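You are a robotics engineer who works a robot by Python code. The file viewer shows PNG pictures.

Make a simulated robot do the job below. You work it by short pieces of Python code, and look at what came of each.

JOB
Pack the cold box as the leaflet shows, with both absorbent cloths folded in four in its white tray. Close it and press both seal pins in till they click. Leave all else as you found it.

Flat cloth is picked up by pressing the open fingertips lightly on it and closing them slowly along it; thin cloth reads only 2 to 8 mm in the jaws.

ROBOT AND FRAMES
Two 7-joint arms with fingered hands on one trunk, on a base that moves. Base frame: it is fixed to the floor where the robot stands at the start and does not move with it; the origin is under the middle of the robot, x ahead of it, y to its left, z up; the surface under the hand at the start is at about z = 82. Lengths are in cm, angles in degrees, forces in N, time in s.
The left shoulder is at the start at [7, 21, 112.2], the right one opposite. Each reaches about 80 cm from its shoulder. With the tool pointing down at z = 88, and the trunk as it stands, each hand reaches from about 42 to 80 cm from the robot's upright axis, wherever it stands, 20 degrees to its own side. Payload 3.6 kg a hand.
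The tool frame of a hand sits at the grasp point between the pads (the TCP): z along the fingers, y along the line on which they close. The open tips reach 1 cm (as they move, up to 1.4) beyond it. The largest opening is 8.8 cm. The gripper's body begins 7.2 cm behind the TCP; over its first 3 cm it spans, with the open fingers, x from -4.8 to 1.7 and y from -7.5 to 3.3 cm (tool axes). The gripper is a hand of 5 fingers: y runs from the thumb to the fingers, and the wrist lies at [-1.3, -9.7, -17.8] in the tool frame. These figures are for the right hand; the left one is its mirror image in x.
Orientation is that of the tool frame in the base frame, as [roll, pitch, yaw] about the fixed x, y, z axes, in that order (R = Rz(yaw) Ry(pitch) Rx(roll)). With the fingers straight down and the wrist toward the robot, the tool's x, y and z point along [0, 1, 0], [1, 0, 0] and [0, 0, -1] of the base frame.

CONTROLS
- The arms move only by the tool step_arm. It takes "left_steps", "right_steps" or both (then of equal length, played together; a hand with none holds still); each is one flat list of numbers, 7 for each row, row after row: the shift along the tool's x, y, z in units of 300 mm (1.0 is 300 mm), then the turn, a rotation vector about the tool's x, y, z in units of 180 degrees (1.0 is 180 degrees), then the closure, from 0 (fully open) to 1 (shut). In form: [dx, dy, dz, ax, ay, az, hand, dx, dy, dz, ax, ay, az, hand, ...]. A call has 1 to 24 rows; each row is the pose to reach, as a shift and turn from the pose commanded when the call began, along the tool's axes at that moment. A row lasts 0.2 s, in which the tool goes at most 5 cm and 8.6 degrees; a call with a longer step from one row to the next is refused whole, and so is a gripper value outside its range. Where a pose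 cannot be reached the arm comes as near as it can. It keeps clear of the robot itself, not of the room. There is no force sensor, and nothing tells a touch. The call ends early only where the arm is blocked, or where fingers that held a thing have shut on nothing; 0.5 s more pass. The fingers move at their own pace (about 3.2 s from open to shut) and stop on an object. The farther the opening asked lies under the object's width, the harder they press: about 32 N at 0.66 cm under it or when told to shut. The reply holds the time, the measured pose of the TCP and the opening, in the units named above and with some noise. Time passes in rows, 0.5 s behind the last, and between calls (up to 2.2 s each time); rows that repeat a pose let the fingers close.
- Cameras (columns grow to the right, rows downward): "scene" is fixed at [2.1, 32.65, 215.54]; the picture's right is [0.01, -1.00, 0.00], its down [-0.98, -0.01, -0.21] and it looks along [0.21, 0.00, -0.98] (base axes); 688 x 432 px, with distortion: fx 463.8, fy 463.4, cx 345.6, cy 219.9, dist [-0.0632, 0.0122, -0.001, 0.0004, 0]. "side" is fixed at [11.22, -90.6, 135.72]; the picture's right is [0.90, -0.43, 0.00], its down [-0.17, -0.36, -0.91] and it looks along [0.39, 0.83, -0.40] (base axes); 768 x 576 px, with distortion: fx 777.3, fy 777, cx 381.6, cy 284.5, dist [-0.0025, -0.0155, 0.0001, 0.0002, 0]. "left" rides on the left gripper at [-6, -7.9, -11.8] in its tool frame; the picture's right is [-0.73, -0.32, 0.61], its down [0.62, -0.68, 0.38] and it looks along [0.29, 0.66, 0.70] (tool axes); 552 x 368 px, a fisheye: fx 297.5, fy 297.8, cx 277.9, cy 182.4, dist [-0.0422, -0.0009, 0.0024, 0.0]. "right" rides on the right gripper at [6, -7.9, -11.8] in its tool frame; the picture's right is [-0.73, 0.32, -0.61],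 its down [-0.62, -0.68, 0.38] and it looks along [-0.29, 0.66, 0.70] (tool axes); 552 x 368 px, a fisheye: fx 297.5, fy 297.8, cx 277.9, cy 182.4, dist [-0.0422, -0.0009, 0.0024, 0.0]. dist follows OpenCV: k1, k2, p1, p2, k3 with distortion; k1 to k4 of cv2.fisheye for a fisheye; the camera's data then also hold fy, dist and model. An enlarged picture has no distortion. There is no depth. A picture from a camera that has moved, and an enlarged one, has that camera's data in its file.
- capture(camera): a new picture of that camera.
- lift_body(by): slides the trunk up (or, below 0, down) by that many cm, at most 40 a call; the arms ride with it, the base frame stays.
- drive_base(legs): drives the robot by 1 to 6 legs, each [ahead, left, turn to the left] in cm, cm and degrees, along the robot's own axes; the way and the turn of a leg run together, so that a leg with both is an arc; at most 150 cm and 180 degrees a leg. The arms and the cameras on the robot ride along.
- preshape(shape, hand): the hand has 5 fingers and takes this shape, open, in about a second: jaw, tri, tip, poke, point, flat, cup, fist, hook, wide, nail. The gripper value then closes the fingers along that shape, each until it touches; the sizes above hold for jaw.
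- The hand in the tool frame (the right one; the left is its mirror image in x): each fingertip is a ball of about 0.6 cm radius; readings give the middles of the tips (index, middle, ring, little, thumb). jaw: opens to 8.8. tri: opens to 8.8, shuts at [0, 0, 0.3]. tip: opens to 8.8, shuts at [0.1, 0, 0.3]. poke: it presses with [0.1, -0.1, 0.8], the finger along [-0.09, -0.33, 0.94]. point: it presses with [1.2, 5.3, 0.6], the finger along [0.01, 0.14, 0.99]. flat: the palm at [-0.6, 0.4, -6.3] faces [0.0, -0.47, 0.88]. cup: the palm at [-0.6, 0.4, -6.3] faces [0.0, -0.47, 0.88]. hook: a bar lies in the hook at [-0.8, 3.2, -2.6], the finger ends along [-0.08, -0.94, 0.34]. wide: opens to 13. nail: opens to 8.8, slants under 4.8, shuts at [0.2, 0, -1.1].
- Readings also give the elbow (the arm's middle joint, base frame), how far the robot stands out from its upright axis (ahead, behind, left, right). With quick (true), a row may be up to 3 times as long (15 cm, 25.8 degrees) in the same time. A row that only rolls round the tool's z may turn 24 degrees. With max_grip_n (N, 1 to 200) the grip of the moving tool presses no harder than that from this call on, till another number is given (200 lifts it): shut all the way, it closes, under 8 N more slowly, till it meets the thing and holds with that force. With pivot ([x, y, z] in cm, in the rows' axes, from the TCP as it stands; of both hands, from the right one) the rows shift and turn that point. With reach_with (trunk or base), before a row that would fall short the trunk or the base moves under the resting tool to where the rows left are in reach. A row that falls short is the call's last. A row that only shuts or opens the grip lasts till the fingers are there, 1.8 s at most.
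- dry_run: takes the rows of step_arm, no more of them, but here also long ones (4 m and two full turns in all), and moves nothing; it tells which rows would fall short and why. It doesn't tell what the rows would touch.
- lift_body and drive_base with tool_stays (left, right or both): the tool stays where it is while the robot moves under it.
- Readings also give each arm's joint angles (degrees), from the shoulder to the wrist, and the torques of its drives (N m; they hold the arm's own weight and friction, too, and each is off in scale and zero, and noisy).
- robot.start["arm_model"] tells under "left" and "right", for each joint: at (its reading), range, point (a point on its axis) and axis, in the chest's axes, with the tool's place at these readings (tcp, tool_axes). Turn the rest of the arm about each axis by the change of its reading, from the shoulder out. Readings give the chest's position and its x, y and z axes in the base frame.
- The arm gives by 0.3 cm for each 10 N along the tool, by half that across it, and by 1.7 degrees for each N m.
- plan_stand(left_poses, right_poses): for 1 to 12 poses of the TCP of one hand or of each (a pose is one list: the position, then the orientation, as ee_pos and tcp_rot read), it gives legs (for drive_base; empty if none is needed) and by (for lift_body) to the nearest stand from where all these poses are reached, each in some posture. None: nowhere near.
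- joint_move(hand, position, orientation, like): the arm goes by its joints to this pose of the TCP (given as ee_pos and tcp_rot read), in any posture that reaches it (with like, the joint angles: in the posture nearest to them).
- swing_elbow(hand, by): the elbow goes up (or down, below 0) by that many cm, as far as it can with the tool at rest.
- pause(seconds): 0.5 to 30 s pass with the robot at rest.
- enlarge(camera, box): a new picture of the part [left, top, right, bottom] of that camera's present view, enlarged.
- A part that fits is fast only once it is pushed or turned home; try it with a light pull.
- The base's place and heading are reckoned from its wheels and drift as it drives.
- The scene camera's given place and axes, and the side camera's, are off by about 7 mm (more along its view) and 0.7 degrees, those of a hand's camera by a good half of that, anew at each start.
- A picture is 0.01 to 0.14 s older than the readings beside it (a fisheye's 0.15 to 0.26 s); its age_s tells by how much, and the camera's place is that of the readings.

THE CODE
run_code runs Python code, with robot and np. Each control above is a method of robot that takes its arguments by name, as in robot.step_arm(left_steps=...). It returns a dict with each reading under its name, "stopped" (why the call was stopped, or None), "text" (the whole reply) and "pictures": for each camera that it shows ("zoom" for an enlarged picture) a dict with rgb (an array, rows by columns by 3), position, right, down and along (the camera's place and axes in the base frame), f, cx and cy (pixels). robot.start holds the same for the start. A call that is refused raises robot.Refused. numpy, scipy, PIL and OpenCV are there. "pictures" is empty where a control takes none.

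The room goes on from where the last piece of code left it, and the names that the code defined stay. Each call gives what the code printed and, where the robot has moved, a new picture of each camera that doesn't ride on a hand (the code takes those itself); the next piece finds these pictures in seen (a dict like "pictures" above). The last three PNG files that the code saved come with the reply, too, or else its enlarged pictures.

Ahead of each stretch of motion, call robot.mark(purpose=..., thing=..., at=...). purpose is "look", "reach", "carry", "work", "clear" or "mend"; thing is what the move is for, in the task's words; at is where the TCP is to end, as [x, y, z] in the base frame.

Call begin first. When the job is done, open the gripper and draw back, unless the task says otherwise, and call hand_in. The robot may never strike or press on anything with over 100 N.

Request:
begin()

```text
The code runs in /workdir/runs/start0.
time_s: 0.0
left_ee_pos: [46.07, 33.36, 99.08]
left_tcp_rot: [-179.9, 0.0, 90.0]
left_width: 8.78
left_shape: jaw
left_fingertips: [[-0.54, 4.92, 0.18], [0.95, 4.98, 0.36], [2.28, 4.96, -0.07], [3.66, 4.86, -1.56], [0.03, -5.01, 0.09]]
left_joint angles: [104.4, 84.9, -95.2, 125.7, 71.3, -69.1, 44.4]
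left_joint torques: [6.29, -2.25, 5.93, -0.09, -0.37, 0.34, -0.02]
left_elbow: [12.5, 51.3, 113.3]
right_ee_pos: [44.56, -3.23, 106.55]
right_tcp_rot: [-180.0, 0.0, 89.8]
right_width: 8.78
right_shape: jaw
right_fingertips: [[0.56, 4.88, 0.09], [-0.96, 5.03, 0.33], [-2.32, 5.0, -0.02], [-3.57, 4.79, -1.64], [-0.02, -5.1, 0.08]]
right_joint angles: [138.7, 24.8, -115.6, 121.4, 88.4, -67.1, 94.7]
right_joint torques: [9.71, 0.7, 5.14, -3.25, -0.43, -0.1, -0.01]
right_elbow: [27.1, -31.5, 133.1]
trunk travel left (down, up): [-65.7, 28.3]
robot x, y, heading: [-0.23, 0.2, 0.1]
stands out: [52.0, 27.0, 58.0, 38.0]
chest position: [0.24, 0.13, 112.15]
chest axes: [[1.0, 0.0, -0.0021], [0.0, 1.0, -0.0011], [0.0021, 0.0011, 1.0]]
at 0 s; pictures: scene, side
```

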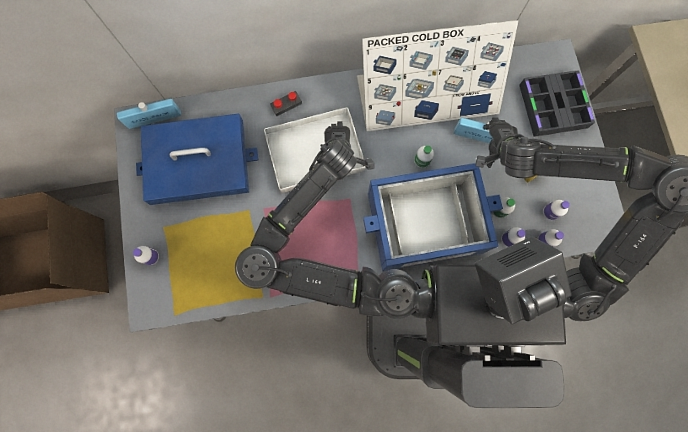

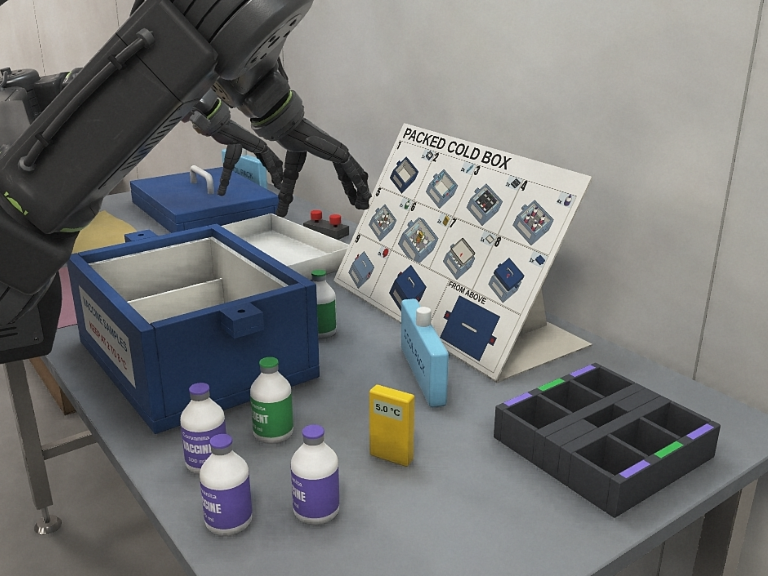

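```python
from PIL import Image
r=robot.enlarge(camera="scene",box=[355,15,525,135]); Image.fromarray(r['pictures']['zoom']['rgb']).save('a.png')
print(r['text']); print({k:v for k,v in r['pictures']['zoom'].items() if k!='rgb'}, r['pictures']['zoom']['rgb'].shape)
r=robot.enlarge(camera="side",box=[330,115,600,385]); Image.fromarray(r['pictures']['zoom']['rgb']).save('b.png')
print(robot.start.keys()); print(robot.start['arm_model'])
```

```text
3.49 times; it has an f, cx and cy of its own
{'position': array([  2.1 ,  32.65, 215.54]), 'right': array([ 0.0136, -0.9999,  0.    ]), 'down': array([-0.9771, -0.0133, -0.2125]), 'along': array([ 0.2125,  0.0029, -0.9772]), 'f': 1620.8, 'cx': 7.8, 'cy': 730.4, 'age_s': 0.086} (433, 688, 3)
dict_keys(['stopped', 'text', 'time_s', 'left_ee_pos', 'left_tcp_rot', 'left_width', 'left_shape', 'left_fingertips', 'left_joint angles', 'left_joint torques', 'left_elbow', 'right_ee_pos', 'right_tcp_rot', 'right_width', 'right_shape', 'right_fingertips', 'right_joint angles', 'right_joint torques', 'right_elbow', 'trunk travel left (down, up)', 'robot x, y, heading', 'stands out', 'chest position', 'chest axes', 'pictures', 'arm_model'])
{'left': {'at': [104.38, 84.9, -95.17, 125.75, 71.27, -69.07, 44.37], 'range': [[-66.0, 170.0], [-23.0, 147.0], [-147.0, 147.0], [2.0, 144.0], [-164.0, 164.0], [-81.0, 81.0], [-172.0, 172.0]], 'point': [[6.76, 14.11, 0.05], [6.76, 20.9, 0.05], [7.55, 30.07, 0.27], [12.26, 51.2, 1.24], [21.1, 47.31, 2.66], [35.9, 34.36, 4.98], [39.23, 34.37, 0.6]], 'axis': [[0.0, -1.0, -0.0011], [-0.2505, -0.0011, 0.9681], [-0.086, -0.996, -0.0234], [0.1625, 0.0091, -0.9867], [-0.7475, 0.6539, -0.1171], [-0.5577, -0.7135, -0.424], [-0.604, -0.0014, 0.797]], 'slides': [False, False, False, False, False, False, False], 'tcp':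 [45.64, 33.13, -12.78], 'tool_axes': [[0.0006, 1.0, 0.0022], [1.0, -0.0006, 0.0028], [0.0028, 0.0022, -1.0]]}, 'right': {'at': [138.69, 24.79, -115.56, 121.38, 88.41, -67.07, 94.71], 'range': [[-66.0, 170.0], [-23.0, 147.0], [-147.0, 147.0], [2.0, 144.0], [-164.0, 164.0], [-81.0, 81.0], [-172.0, 172.0]], 'point': [[6.76, -14.36, 0.01], [6.76, -21.16, 0.0], [12.26, -25.02, 6.29], [26.77, -31.66, 20.95], [30.79, -22.91, 19.35], [34.33, -4.73, 12.34], [37.66, -4.73, 7.96]], 'axis': [[0.0, -1.0, -0.0011], [0.7526, 0.0008, -0.6585], [0.5978, -0.4201, 0.6827], [-0.5598, 0.3909, 0.7307], [0.1786, 0.9179, -0.3542], [0.7934, 0.0785, 0.6037], [0.6056, -0.0005, -0.7958]], 'slides': [False, False, False, False, False, False, False], 'tcp': [44.1, -3.47, -5.4], 'tool_axes': [[0.0031, 1.0, 0.0018], [1.0, -0.0031, 0.0047], [0.0047, 0.0017, -1.0]]}}
at 0 s; pictures: a.png, b.png
```

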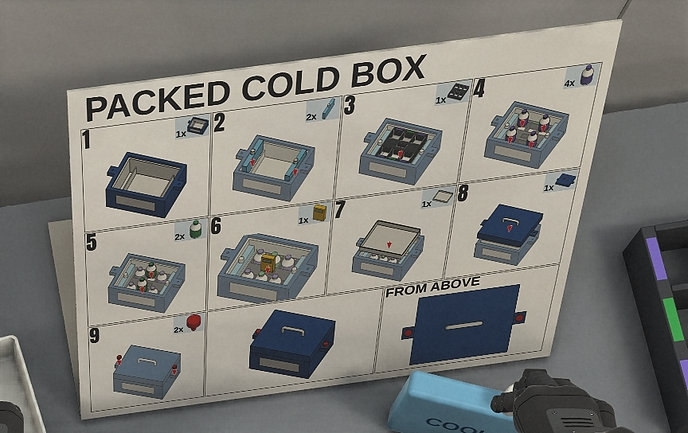

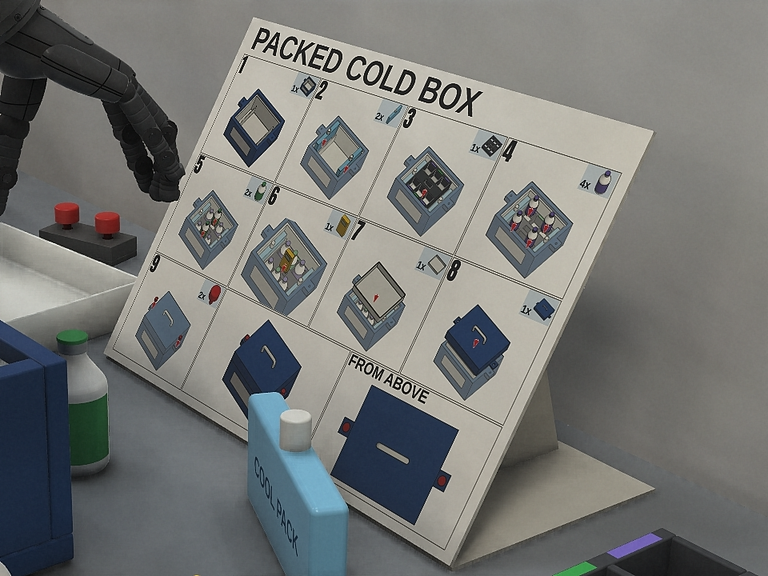

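```python
def Z(cam,box,name=None):
    r=robot.enlarge(camera=cam,box=[int(b) for b in box]); p=r['pictures']['zoom']
    if name: Image.fromarray(p['rgb']).save(name)
    return p
Z("scene",[362,35,442,85],'a.png');Z("scene",[435,25,515,75],'b.png');Z("scene",[365,65,465,130],'c.png')
```

```text
at 0 s; pictures: a.png, b.png, c.png
```

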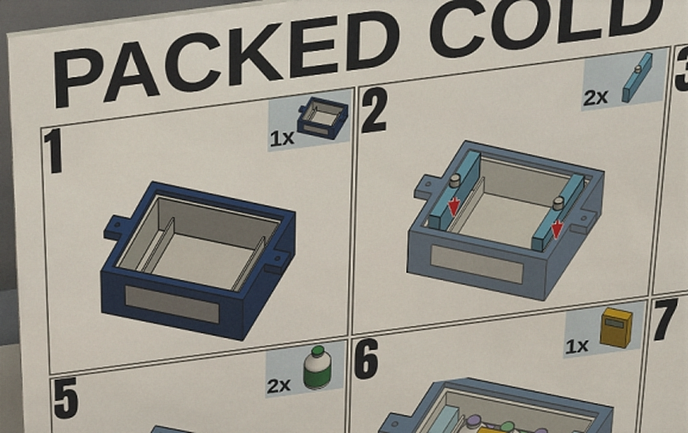

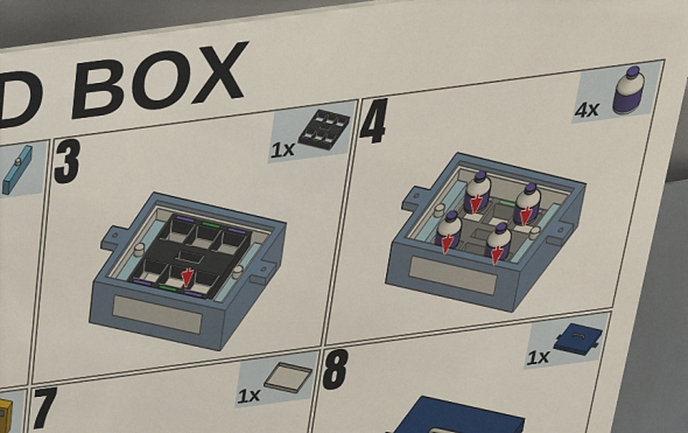

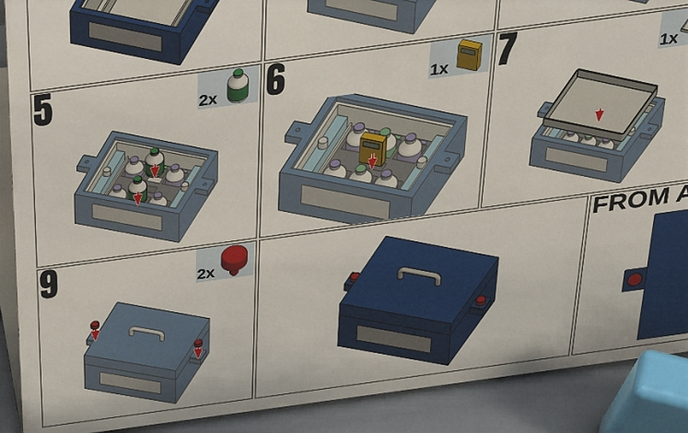

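```python
Z("side",[385,135,505,225],'a.png');Z("side",[460,165,580,255],'b.png');Z("side",[360,190,480,280],'c.png')
```

```text
at 0 s; pictures: a.png, b.png, c.png
```

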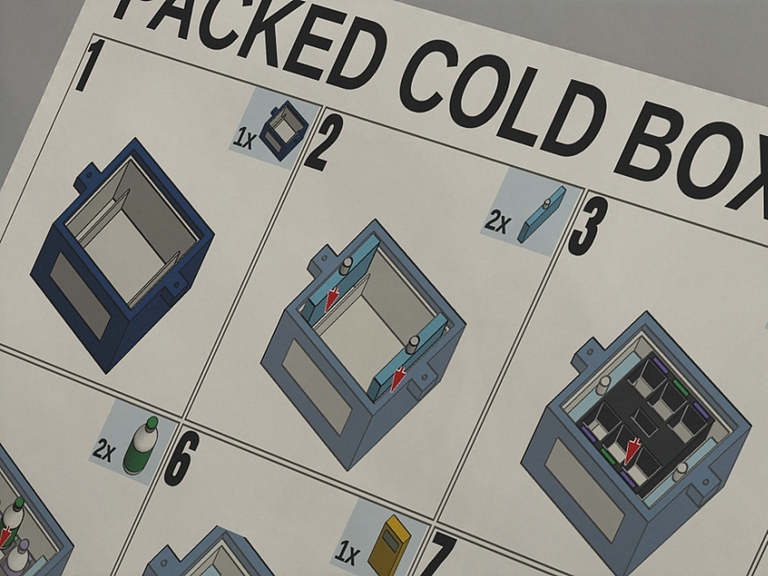

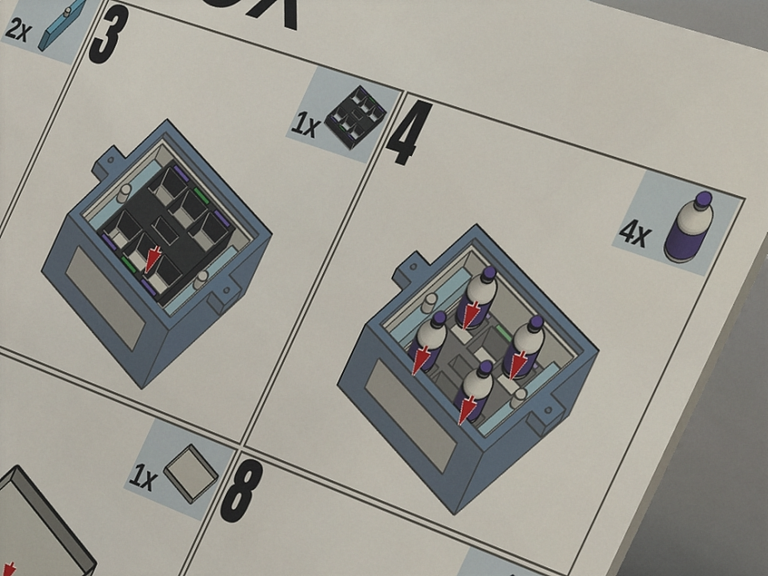

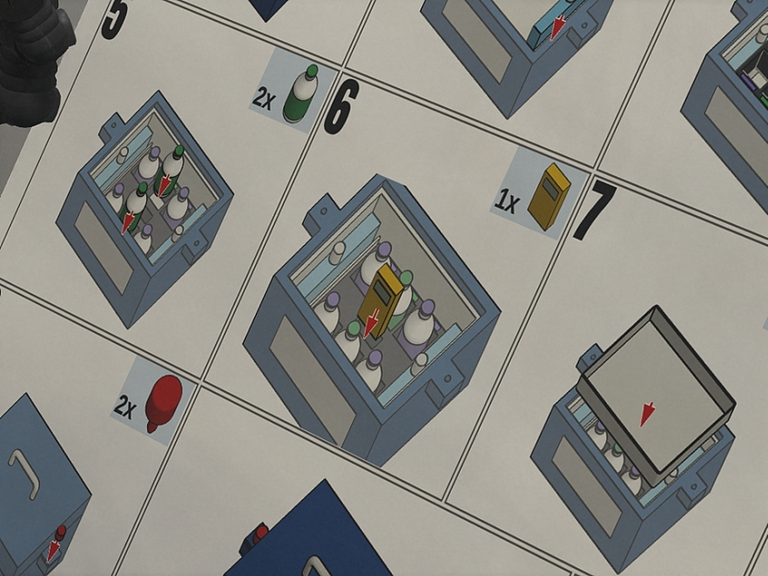

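```python
Z("scene",[350,135,590,286],'a.png');Z("scene",[100,80,380,256],'b.png');Z("scene",[110,180,380,340],'c.png')
```

```text
at 0 s; pictures: a.png, b.png, c.png
```

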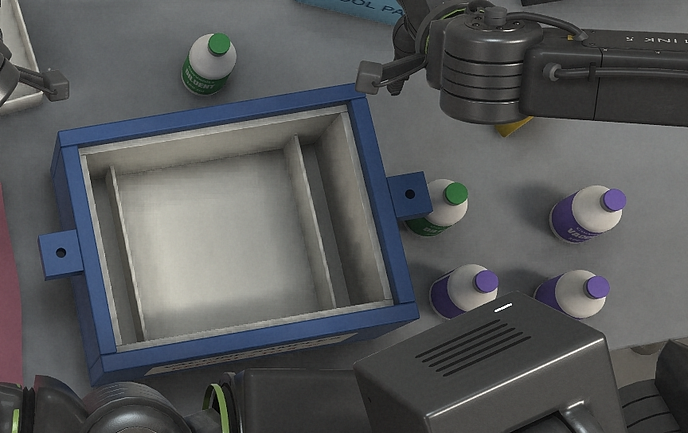

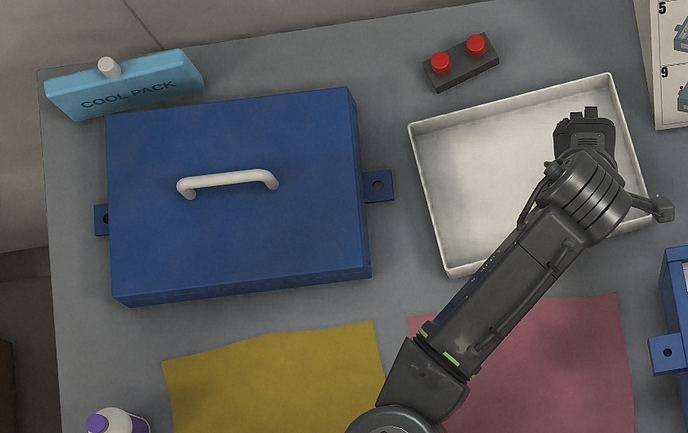

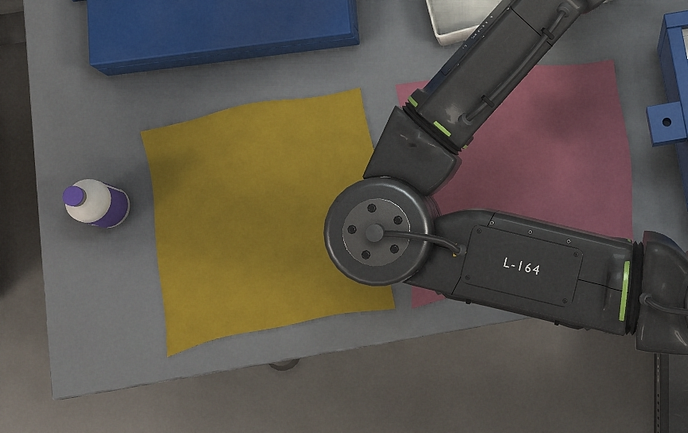

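```python
Z("side",[50,190,370,440],'a.png');Z("side",[470,340,740,540],'b.png');Z("side",[100,130,380,330],'c.png')
```

```text
at 0 s; pictures: a.png, b.png, c.png
```

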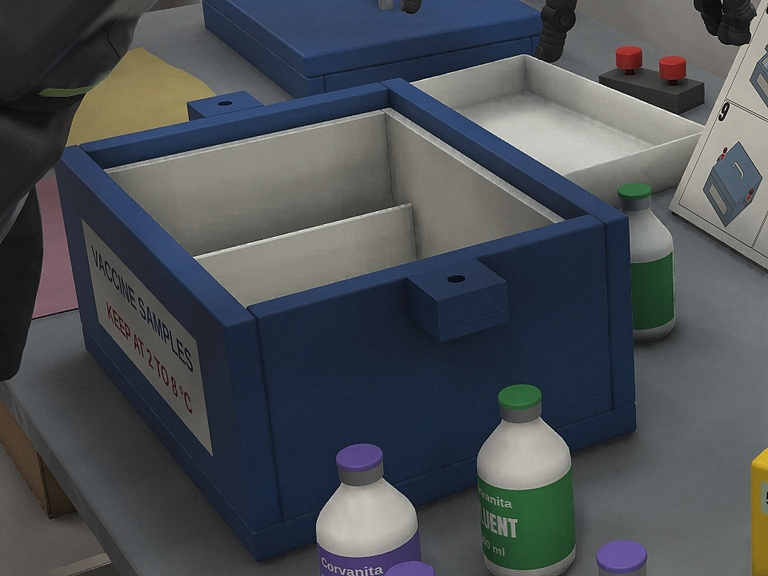

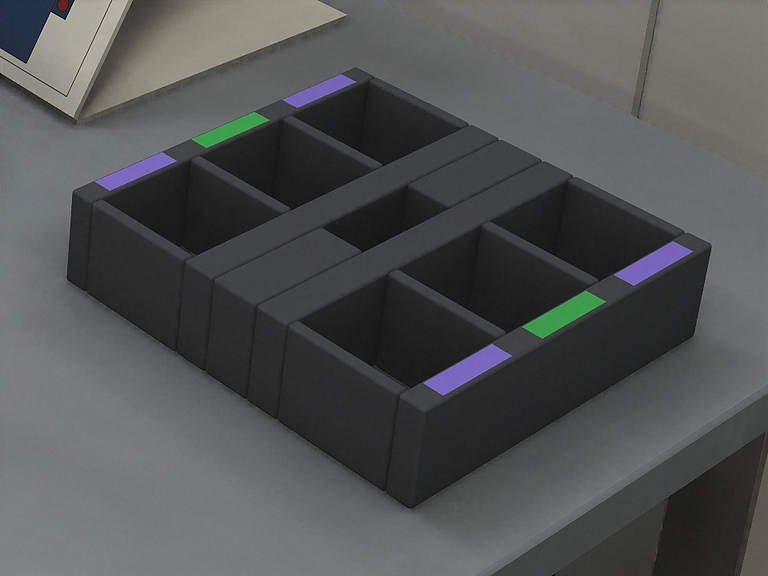

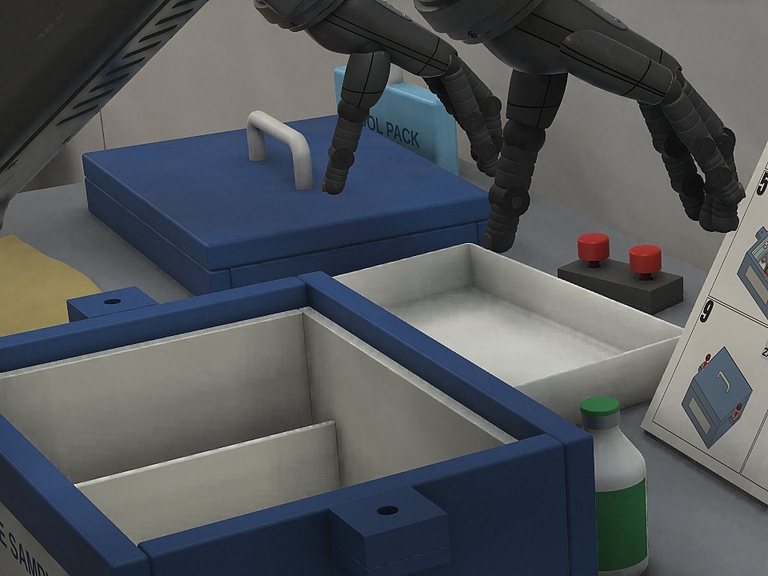

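```python
def C(cam,name=None):
    r=robot.capture(camera=cam); p=r['pictures'][cam]
    if name: Image.fromarray(p['rgb']).save(name)
    return p
pl=C('left','a.png');pr=C('right','b.png')
print({k:v for k,v in pl.items() if k!='rgb'}); print({k:v for k,v in pr.items() if k!='rgb'})
print({k:v for k,v in robot.start['pictures']['scene'].items() if k!='rgb'})
print({k:v for k,v in robot.start['pictures']['side'].items() if k!='rgb'})
Z("scene",[500,55,610,150],'c.png')
```

```text
{'position': array([ 38.18,  27.45, 110.91]), 'right': array([-0.3246, -0.7251, -0.6073]), 'down': array([-0.6808,  0.6249, -0.3823]), 'along': array([ 0.6567,  0.2892, -0.6964]), 'f': 297.5, 'cx': 277.9, 'cy': 182.4, 'fy': 297.8, 'dist': array([-0.0422, -0.0009,  0.0024,  0.    ]), 'model': 'fisheye', 'age_s': 0.163}
{'position': array([ 36.67,   2.71, 118.41]), 'right': array([ 0.3194, -0.7274,  0.6074]), 'down': array([-0.6835, -0.6208, -0.3841]), 'along': array([ 0.6564, -0.2925, -0.6954]), 'f': 297.5, 'cx': 277.9, 'cy': 182.4, 'fy': 297.8, 'dist': array([-0.0422, -0.0009,  0.0024,  0.    ]), 'model': 'fisheye', 'age_s': 0.21}
{'position': array([  2.1 ,  32.65, 215.54]), 'right': array([ 0.0136, -0.9999,  0.    ]), 'down': array([-0.9771, -0.0133, -0.2125]), 'along': array([ 0.2125,  0.0029, -0.9772]), 'f': 463.8, 'cx': 345.6, 'cy': 219.9, 'fy': 463.4, 'dist': array([-0.0632,  0.0122, -0.001 ,  0.0004,  0.    ]), 'model': 'radial', 'age_s': 0.086}
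{'position': array([ 11.22, -90.6 , 135.72]), 'right': array([ 0.9024, -0.4308,  0.    ]), 'down': array([-0.1739, -0.3643, -0.9149]), 'along': array([ 0.3942,  0.8256, -0.4037]), 'f': 777.3, 'cx': 381.6, 'cy': 284.5, 'fy': 777.0, 'dist': array([-0.0025, -0.0155,  0.0001,  0.0002,  0.    ]), 'model': 'radial', 'age_s': 0.096}
at 0 s; pictures: a.png, b.png, c.png
```

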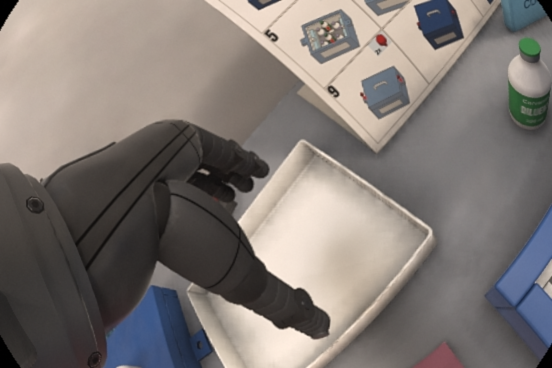

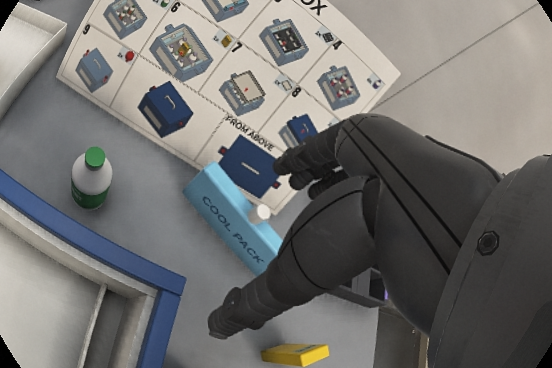

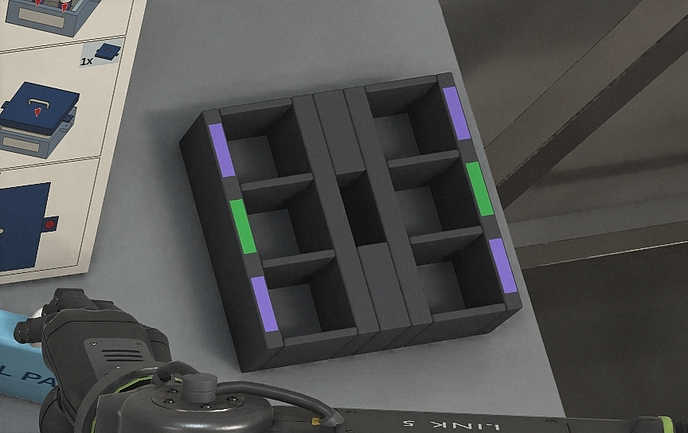

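```python
import cv2
from scipy.spatial.transform import Rotation as Rot
from scipy.optimize import least_squares
np.set_printoptions(precision=2,suppress=True,linewidth=150)
def camR(p): 
    R=np.array([p['right'],p['down'],p['along']],float).T
    u,s,vt=np.linalg.svd(R); return u@vt
def ray(p,uv):
    uv=np.array(uv,float).reshape(-1,1,2)
    K=np.array([[p['f'],0,p['cx']],[0,p.get('fy',p['f']),p['cy']],[0,0,1.]])
    m=p.get('model')
    if m=='fisheye': n=cv2.fisheye.undistortPoints(uv,K,np.array(p['dist'],float))
    elif m=='radial': n=cv2.undistortPointsIter(uv,K,np.array(p['dist'],float),None,None,(3,50,1e-9))
    else: n=cv2.undistortPoints(uv,K,None)
    n=n.reshape(-1,2); d=np.c_[n,np.ones(len(n))]@camR(p).T
    d/=np.linalg.norm(d,axis=1)[:,None]
    return d[0] if len(d)==1 else d
def proj(p,X):
    X=np.array(X,float).reshape(-1,3); c=(X-p['position'])@camR(p)
    K=np.array([[p['f'],0,p['cx']],[0,p.get('fy',p['f']),p['cy']],[0,0,1.]])
    m=p.get('model')
    if m=='fisheye':
        r=np.hypot(c[:,0],c[:,1]); th=np.arctan2(r,c[:,2]); k=p['dist']
        td=th*(1+k[0]*th**2+k[1]*th**4+k[2]*th**6+k[3]*th**8)
        uv=np.c_[K[0,0]*td*c[:,0]/r+K[0,2],K[1,1]*td*c[:,1]/r+K[1,2]]
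    else:
        uv=cv2.projectPoints(c,np.zeros(3),np.zeros(3),K,np.array(p['dist'],float) if m=='radial' else None)[0].reshape(-1,2)
    return uv[0] if len(uv)==1 else uv
def onz(p,uv,z):
    d=np.atleast_2d(ray(p,uv)); t=(z-p['position'][2])/d[:,2]
    X=p['position']+d*t[:,None]
    return X[0] if len(X)==1 else X
def tri(*obs):
    A=np.zeros((3,3));b=np.zeros(3)
    for p,uv in obs:
        d=ray(p,uv);M=np.eye(3)-np.outer(d,d);A+=M;b+=M@p['position']
    X=np.linalg.solve(A,b)
    e=[np.linalg.norm(np.cross(X-p['position'],ray(p,uv))) for p,uv in obs]
    return X,np.array(e)
sc0=robot.start['pictures']['scene']; sd0=robot.start['pictures']['side']
print(onz(sc0,[(130,330),(116,108),(570,41),(622,235)],82))
zs1=Z("scene",[360,150,510,280],'a.png'); zd1=Z("side",[60,210,340,440],'b.png')
print(zs1['rgb'].shape,zd1['rgb'].shape)
```

```text
[[ -1.87  94.06  82.  ]
 [ 66.45 106.38  82.  ]
 [ 92.47 -40.06  82.  ]
 [ 27.59 -49.61  82.  ]]
(433, 688, 3) (576, 768, 3)
at 0 s; pictures: a.png, b.png
```

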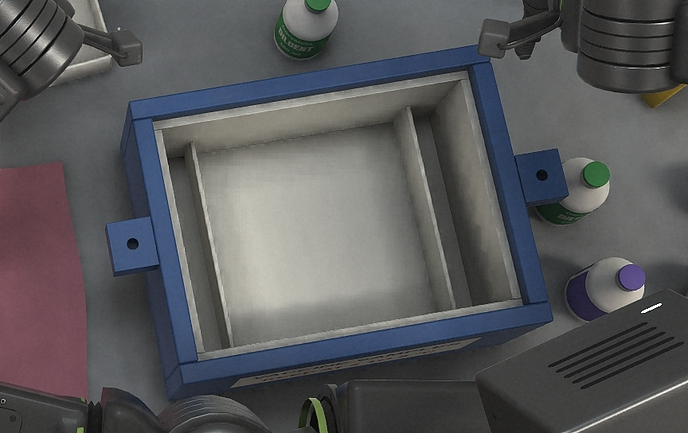

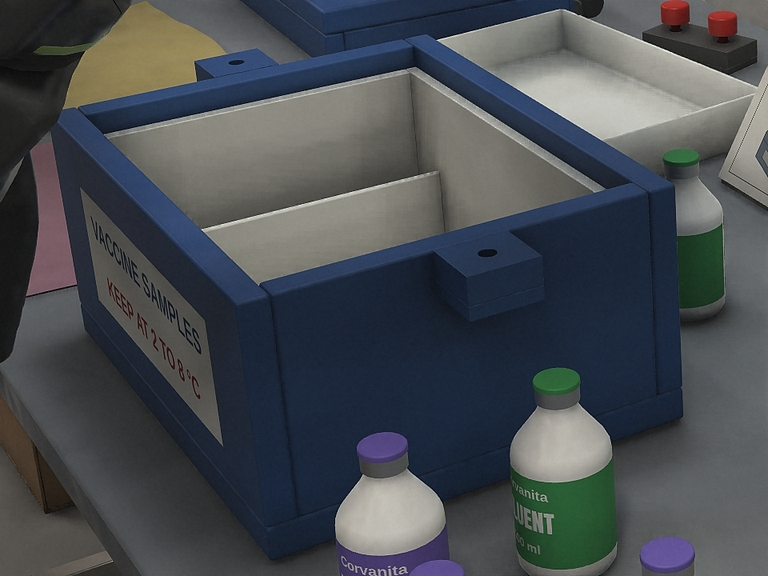

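```python
pts={'holeL':((133,243.5),(236,62.5)),'holeR':((542,175),(487,253)),
'FL':((130,101),(425,35)),'NL':((181,372),(62,110)),'NR':((552,303),(237,305)),
'capG2':((596,174),(556,378)),'capV1':((631,276),(382,443)),'divL_far':((190,142),(438,172)),'inFL':((162,130),(411,73))}
for k,(a,b) in pts.items(): print(k,*tri((zs1,a),(zd1,b)))
zs2=Z("scene",[480,170,590,260],'a.png'); zd2=Z("side",[160,340,440,550],'b.png'); zs3=Z("scene",[400,100,510,180],'c.png')
```

```text
holeL [26.82 26.08 94.85] [0.71 0.71]
holeR [32.96 -7.05 95.08] [0.65 0.65]
FL [38.69 26.4  94.81] [0.81 0.81]
NL [16.46 22.22 94.83] [0.74 0.74]
NR [21.78 -7.29 95.07] [1.3 1.3]
capG2 [ 34.23 -12.97  90.89] [0.63 0.63]
capV1 [ 25.51 -15.36  90.93] [0.66 0.66]
divL_far [37.37 20.8  87.68] [0.71 0.71]
inFL [36.82 23.64 93.39] [0.65 0.65]
at 0 s; pictures: a.png, b.png, c.png
```

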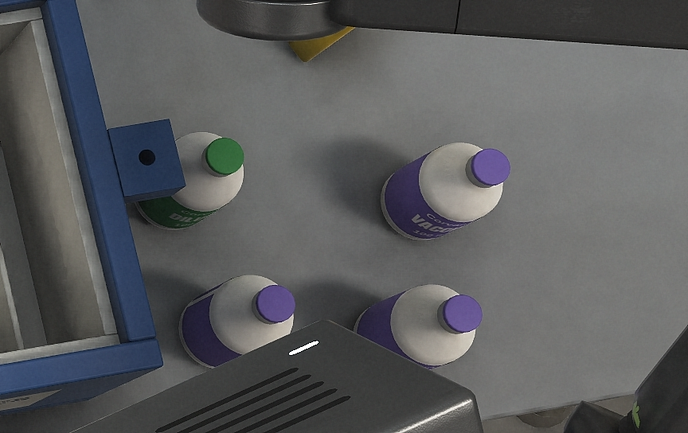

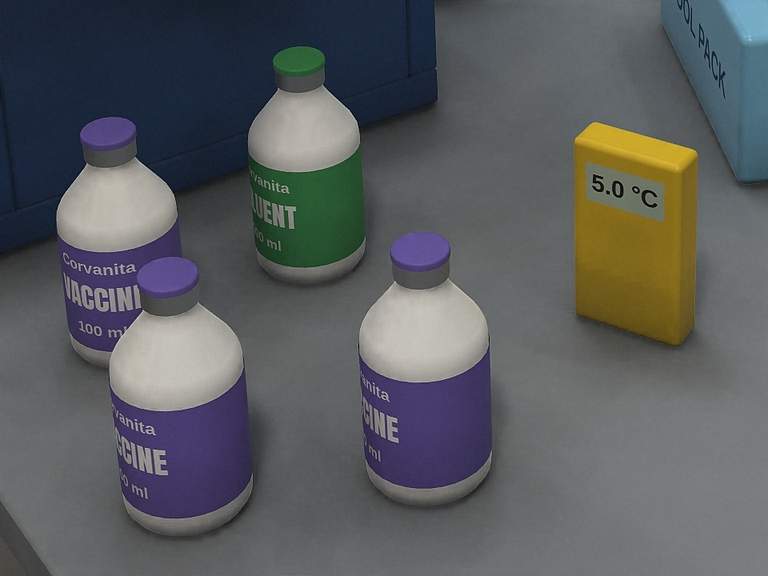

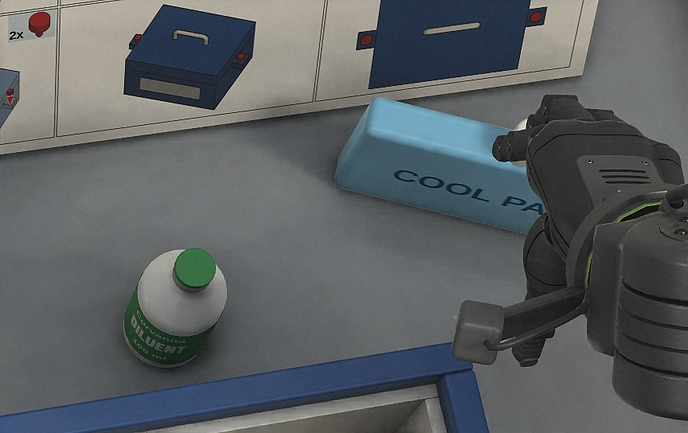

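```python
state=dict(robot.start)
def TR(r,h): return np.array(r[h+'_ee_pos'],float), Rot.from_euler('xyz',r[h+'_tcp_rot'],degrees=True).as_matrix()
def tag(p,cam,r=None):
    p=dict(p); p['cam']=cam
    if cam in('left','right'):
        p['T']=TR(r if (r is not None and cam+'_ee_pos' in r) else state,cam)
    return p
def Z(cam,box,name=None):
    r=robot.enlarge(camera=cam,box=[int(b) for b in box]); p=tag(r['pictures']['zoom'],cam,r)
    if name: Image.fromarray(p['rgb']).save(name)
    return p
def C(cam,name=None):
    r=robot.capture(camera=cam); p=tag(r['pictures'][cam],cam,r)
    if name: Image.fromarray(p['rgb']).save(name)
    return p
r=robot.capture(camera='left'); print(r.keys(), r['text'])
zr1=Z('right',[0,0,300,200],'a.png'); zr2=Z('right',[60,168,360,368],'b.png'); zl1=Z('left',[252,0,552,200],'c.png')
for p in (zr1,zr2,zl1): print({k:v for k,v in p.items() if k not in('rgb','T')})
```

```text
dict_keys(['stopped', 'text', 'taken', 'pictures']) taken
{'position': array([ 36.67,   2.71, 118.41]), 'right': array([ 0.32, -0.73,  0.61]), 'down': array([-0.68, -0.62, -0.38]), 'along': array([ 0.66, -0.29, -0.7 ]), 'f': 246.8, 'cx': 528.9, 'cy': 528.9, 'age_s': 0.21, 'cam': 'right'}
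{'position': array([ 36.67,   2.71, 118.41]), 'right': array([ 0.32, -0.73,  0.61]), 'down': array([-0.68, -0.62, -0.38]), 'along': array([ 0.66, -0.29, -0.7 ]), 'f': 360.5, 'cx': 429.9, 'cy': 103.9, 'age_s': 0.21, 'cam': 'right'}
{'position': array([ 38.18,  27.45, 110.91]), 'right': array([-0.32, -0.73, -0.61]), 'down': array([-0.68,  0.62, -0.38]), 'along': array([ 0.66,  0.29, -0.7 ]), 'f': 245.7, 'cx': 24.9, 'cy': 526.6, 'age_s': 0.163, 'cam': 'left'}
at 0 s; pictures: a.png, b.png, c.png
```

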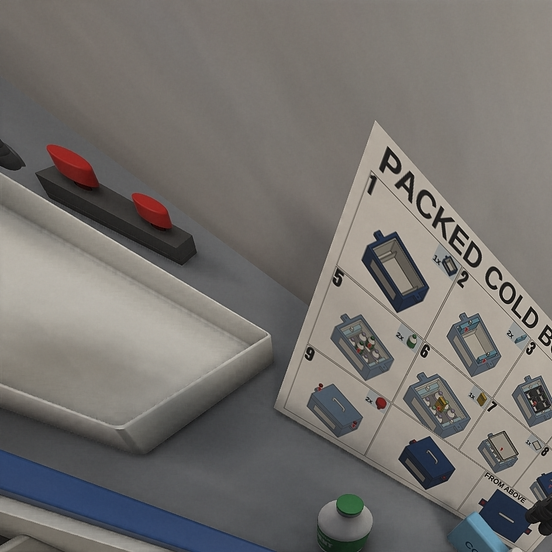

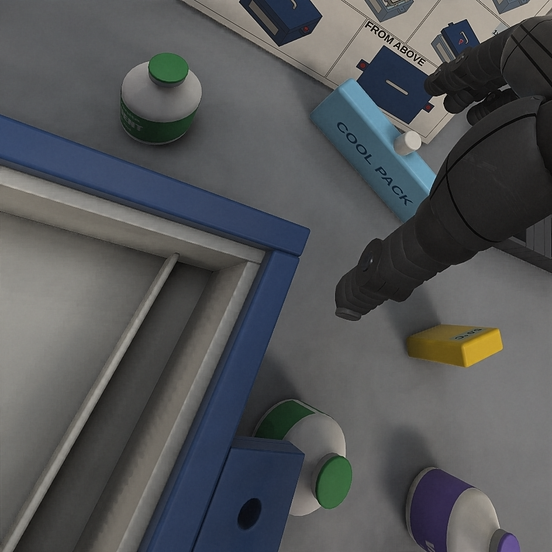

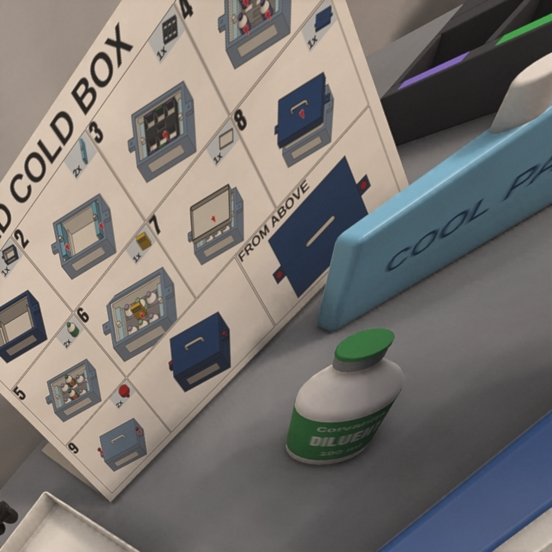

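```python
ls=Z("scene",[355,15,525,135]); ld=Z("side",[330,115,600,385])
LC=[tri((ls,a),(ld,b))[0] for a,b in zip([(67,90),(622,19),(551,356),(81,419)],[(253,18),(655,131),(453,569),(104,358)])]
LC=np.array(LC);print(LC)
def rectify(p,O,U,V,W,H):
    g=np.stack(np.meshgrid(np.arange(W),np.arange(H)),-1).reshape(-1,2)
    X=O+g[:,:1]*U+g[:,1:]*V
    uv=proj(p,X).reshape(H,W,2).astype(np.float32)
    return cv2.remap(p['rgb'],uv[...,0],uv[...,1],cv2.INTER_CUBIC),uv
lr=Z('right',[50,0,400,215]); ll=Z('left',[200,0,520,160])
W,H=800,560
O=LC[0];U=(LC[1]-LC[0])/700;V=(LC[3]-LC[0])/480;O=O-50*U-40*V
rs=[rectify(p,O,U,V,W,H) for p in (ls,ld,lr,ll)]
Image.fromarray(np.vstack([np.hstack([rs[0][0],rs[1][0]]),np.hstack([rs[2][0],rs[3][0]])])).save('a.png')
```

```text
[[ 73.65  29.48 107.26]
 [ 80.33 -12.17 107.53]
 [ 65.57 -14.78  81.04]
 [ 58.89  27.1   80.58]]
at 0 s; pictures: a.png
```

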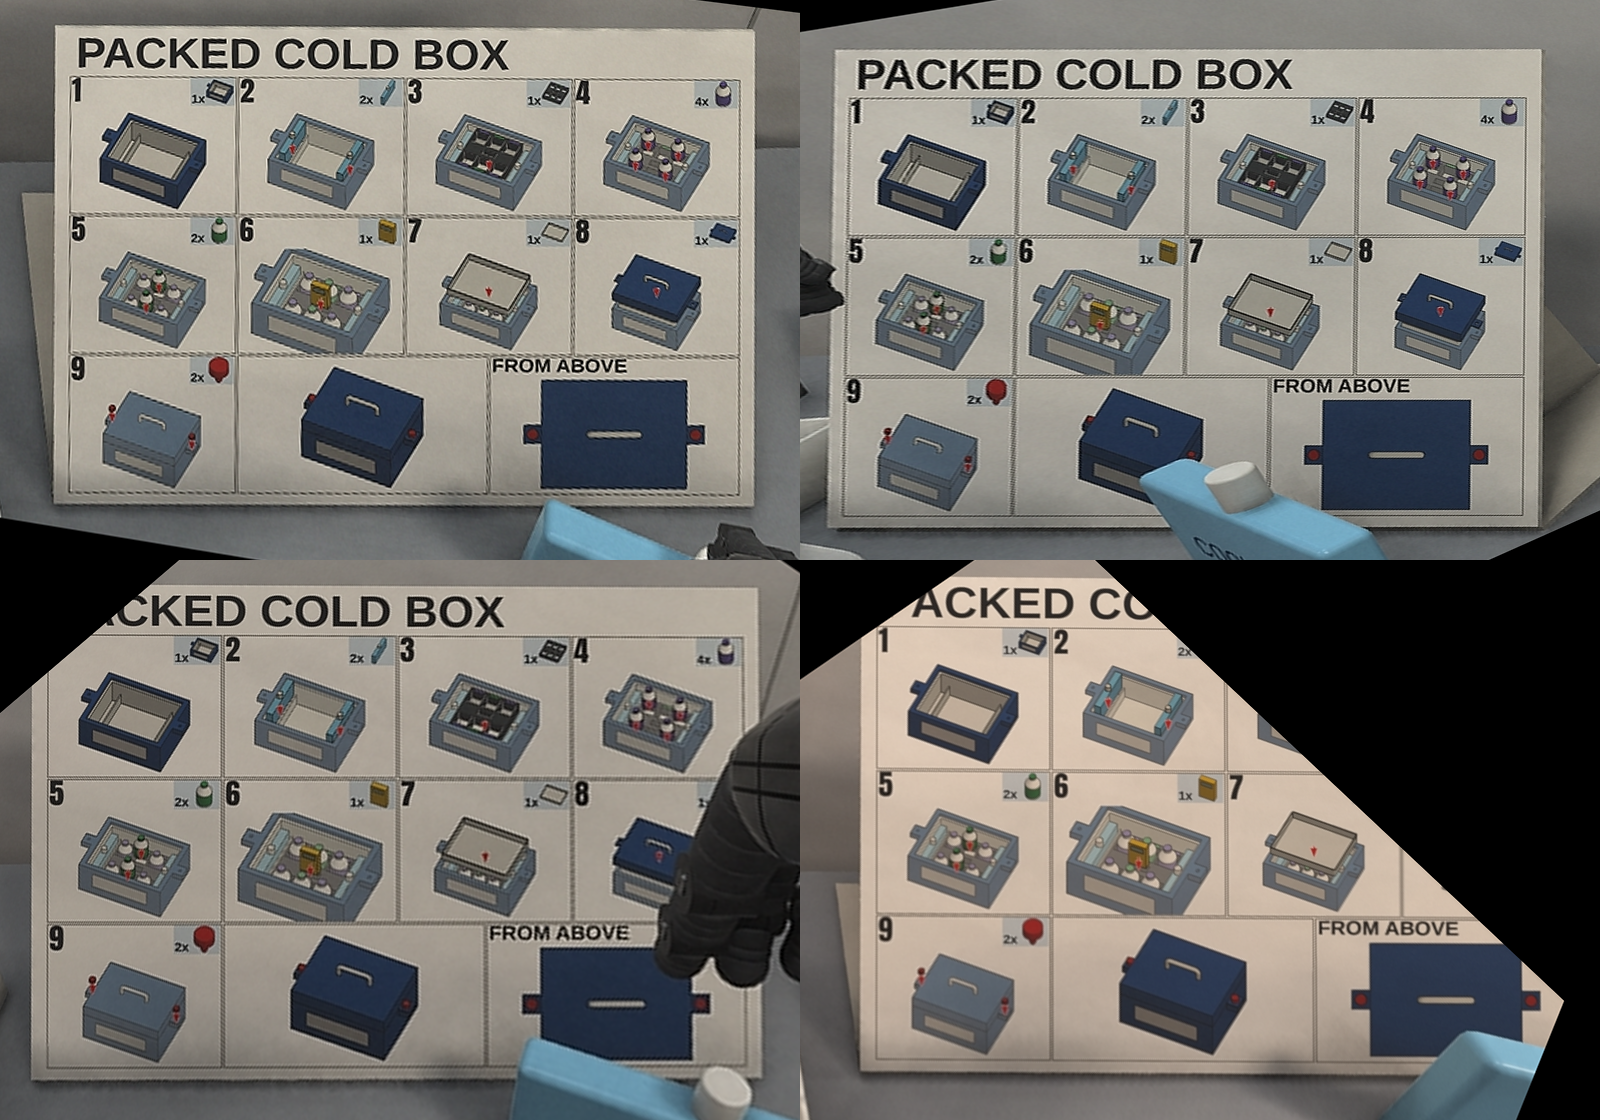

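```python
sift=cv2.SIFT_create()
g0=cv2.cvtColor(rs[0][0],cv2.COLOR_RGB2GRAY); k0,d0=sift.detectAndCompute(g0,None)
OBS=[]  # (name,pic,uv,sigma_px)
grid=[(x,y) for x in (90,240,400,570,720) for y in (90,220,360,480)]
def leaf_obs(p,rect=None,tagn='leaf'):
    im,uv=rect if rect is not None else rectify(p,O,U,V,W,H)
    g=cv2.cvtColor(im,cv2.COLOR_RGB2GRAY); k,d=sift.detectAndCompute(g,None)
    m=[a for a,b in cv2.BFMatcher().knnMatch(d0,d,k=2) if a.distance<0.75*b.distance]
    A=np.float32([k0[a.queryIdx].pt for a in m]);B=np.float32([k[a.trainIdx].pt for a in m])
    Hm,inl=cv2.findHomography(A,B,cv2.RANSAC,1.5); inl=inl.ravel()>0
    hull=cv2.convexHull(A[inl]); out=[]
    for q in grid:
        if cv2.pointPolygonTest(hull,q,True)>-25:
            b=cv2.perspectiveTransform(np.float32([[q]]),Hm)[0,0]
            out.append((f'{tagn}{q}',p,proj(p,O+b[0]*U+b[1]*V),0.7))
    print(inl.sum(),len(out)); return out
for p,rr in zip((ls,ld,lr,ll),rs): OBS+=leaf_obs(p,rr)
zl2=Z('left',[170,120,470,368],'a.png'); zs4=Z('scene',[255,80,385,200],'b.png'); zd4=Z('side',[200,170,380,305],'c.png')
```

```text
2695 20
489 17
505 17
291 12
at 0 s; pictures: a.png, b.png, c.png
```

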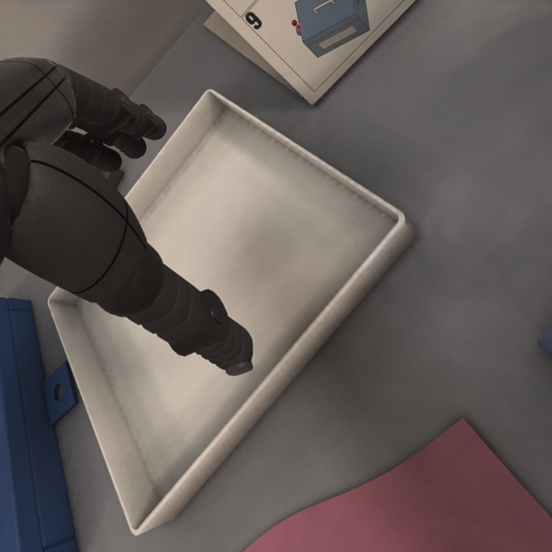

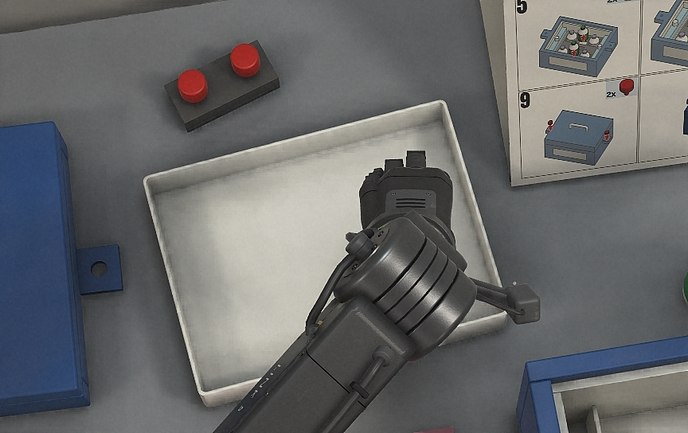

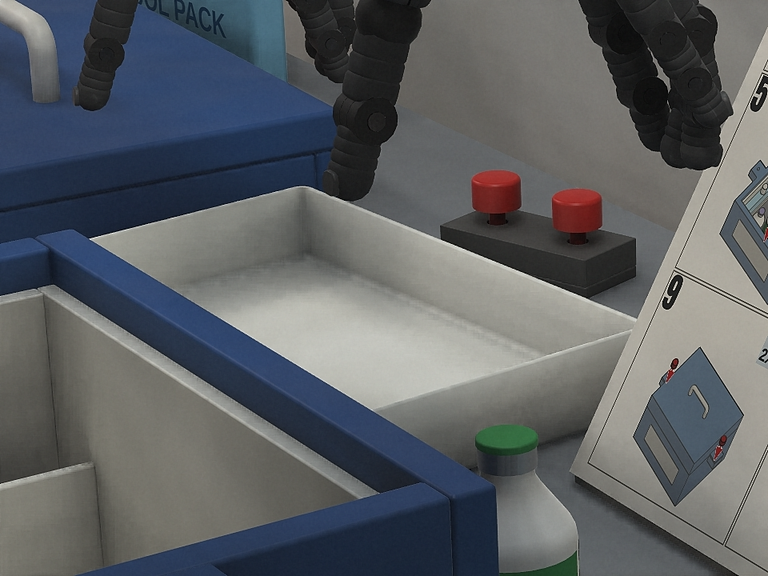

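```python
zs5=Z("scene",[500,55,610,150]); zd5=Z("side",[470,340,740,540]); 
zd6=Z('side',[340,280,480,420],'a.png'); zr3=Z('right',[160,140,360,368],'b.png'); zl3=Z('left',[420,180,552,368],'c.png')
```

```text
at 0 s; pictures: a.png, b.png, c.png
```

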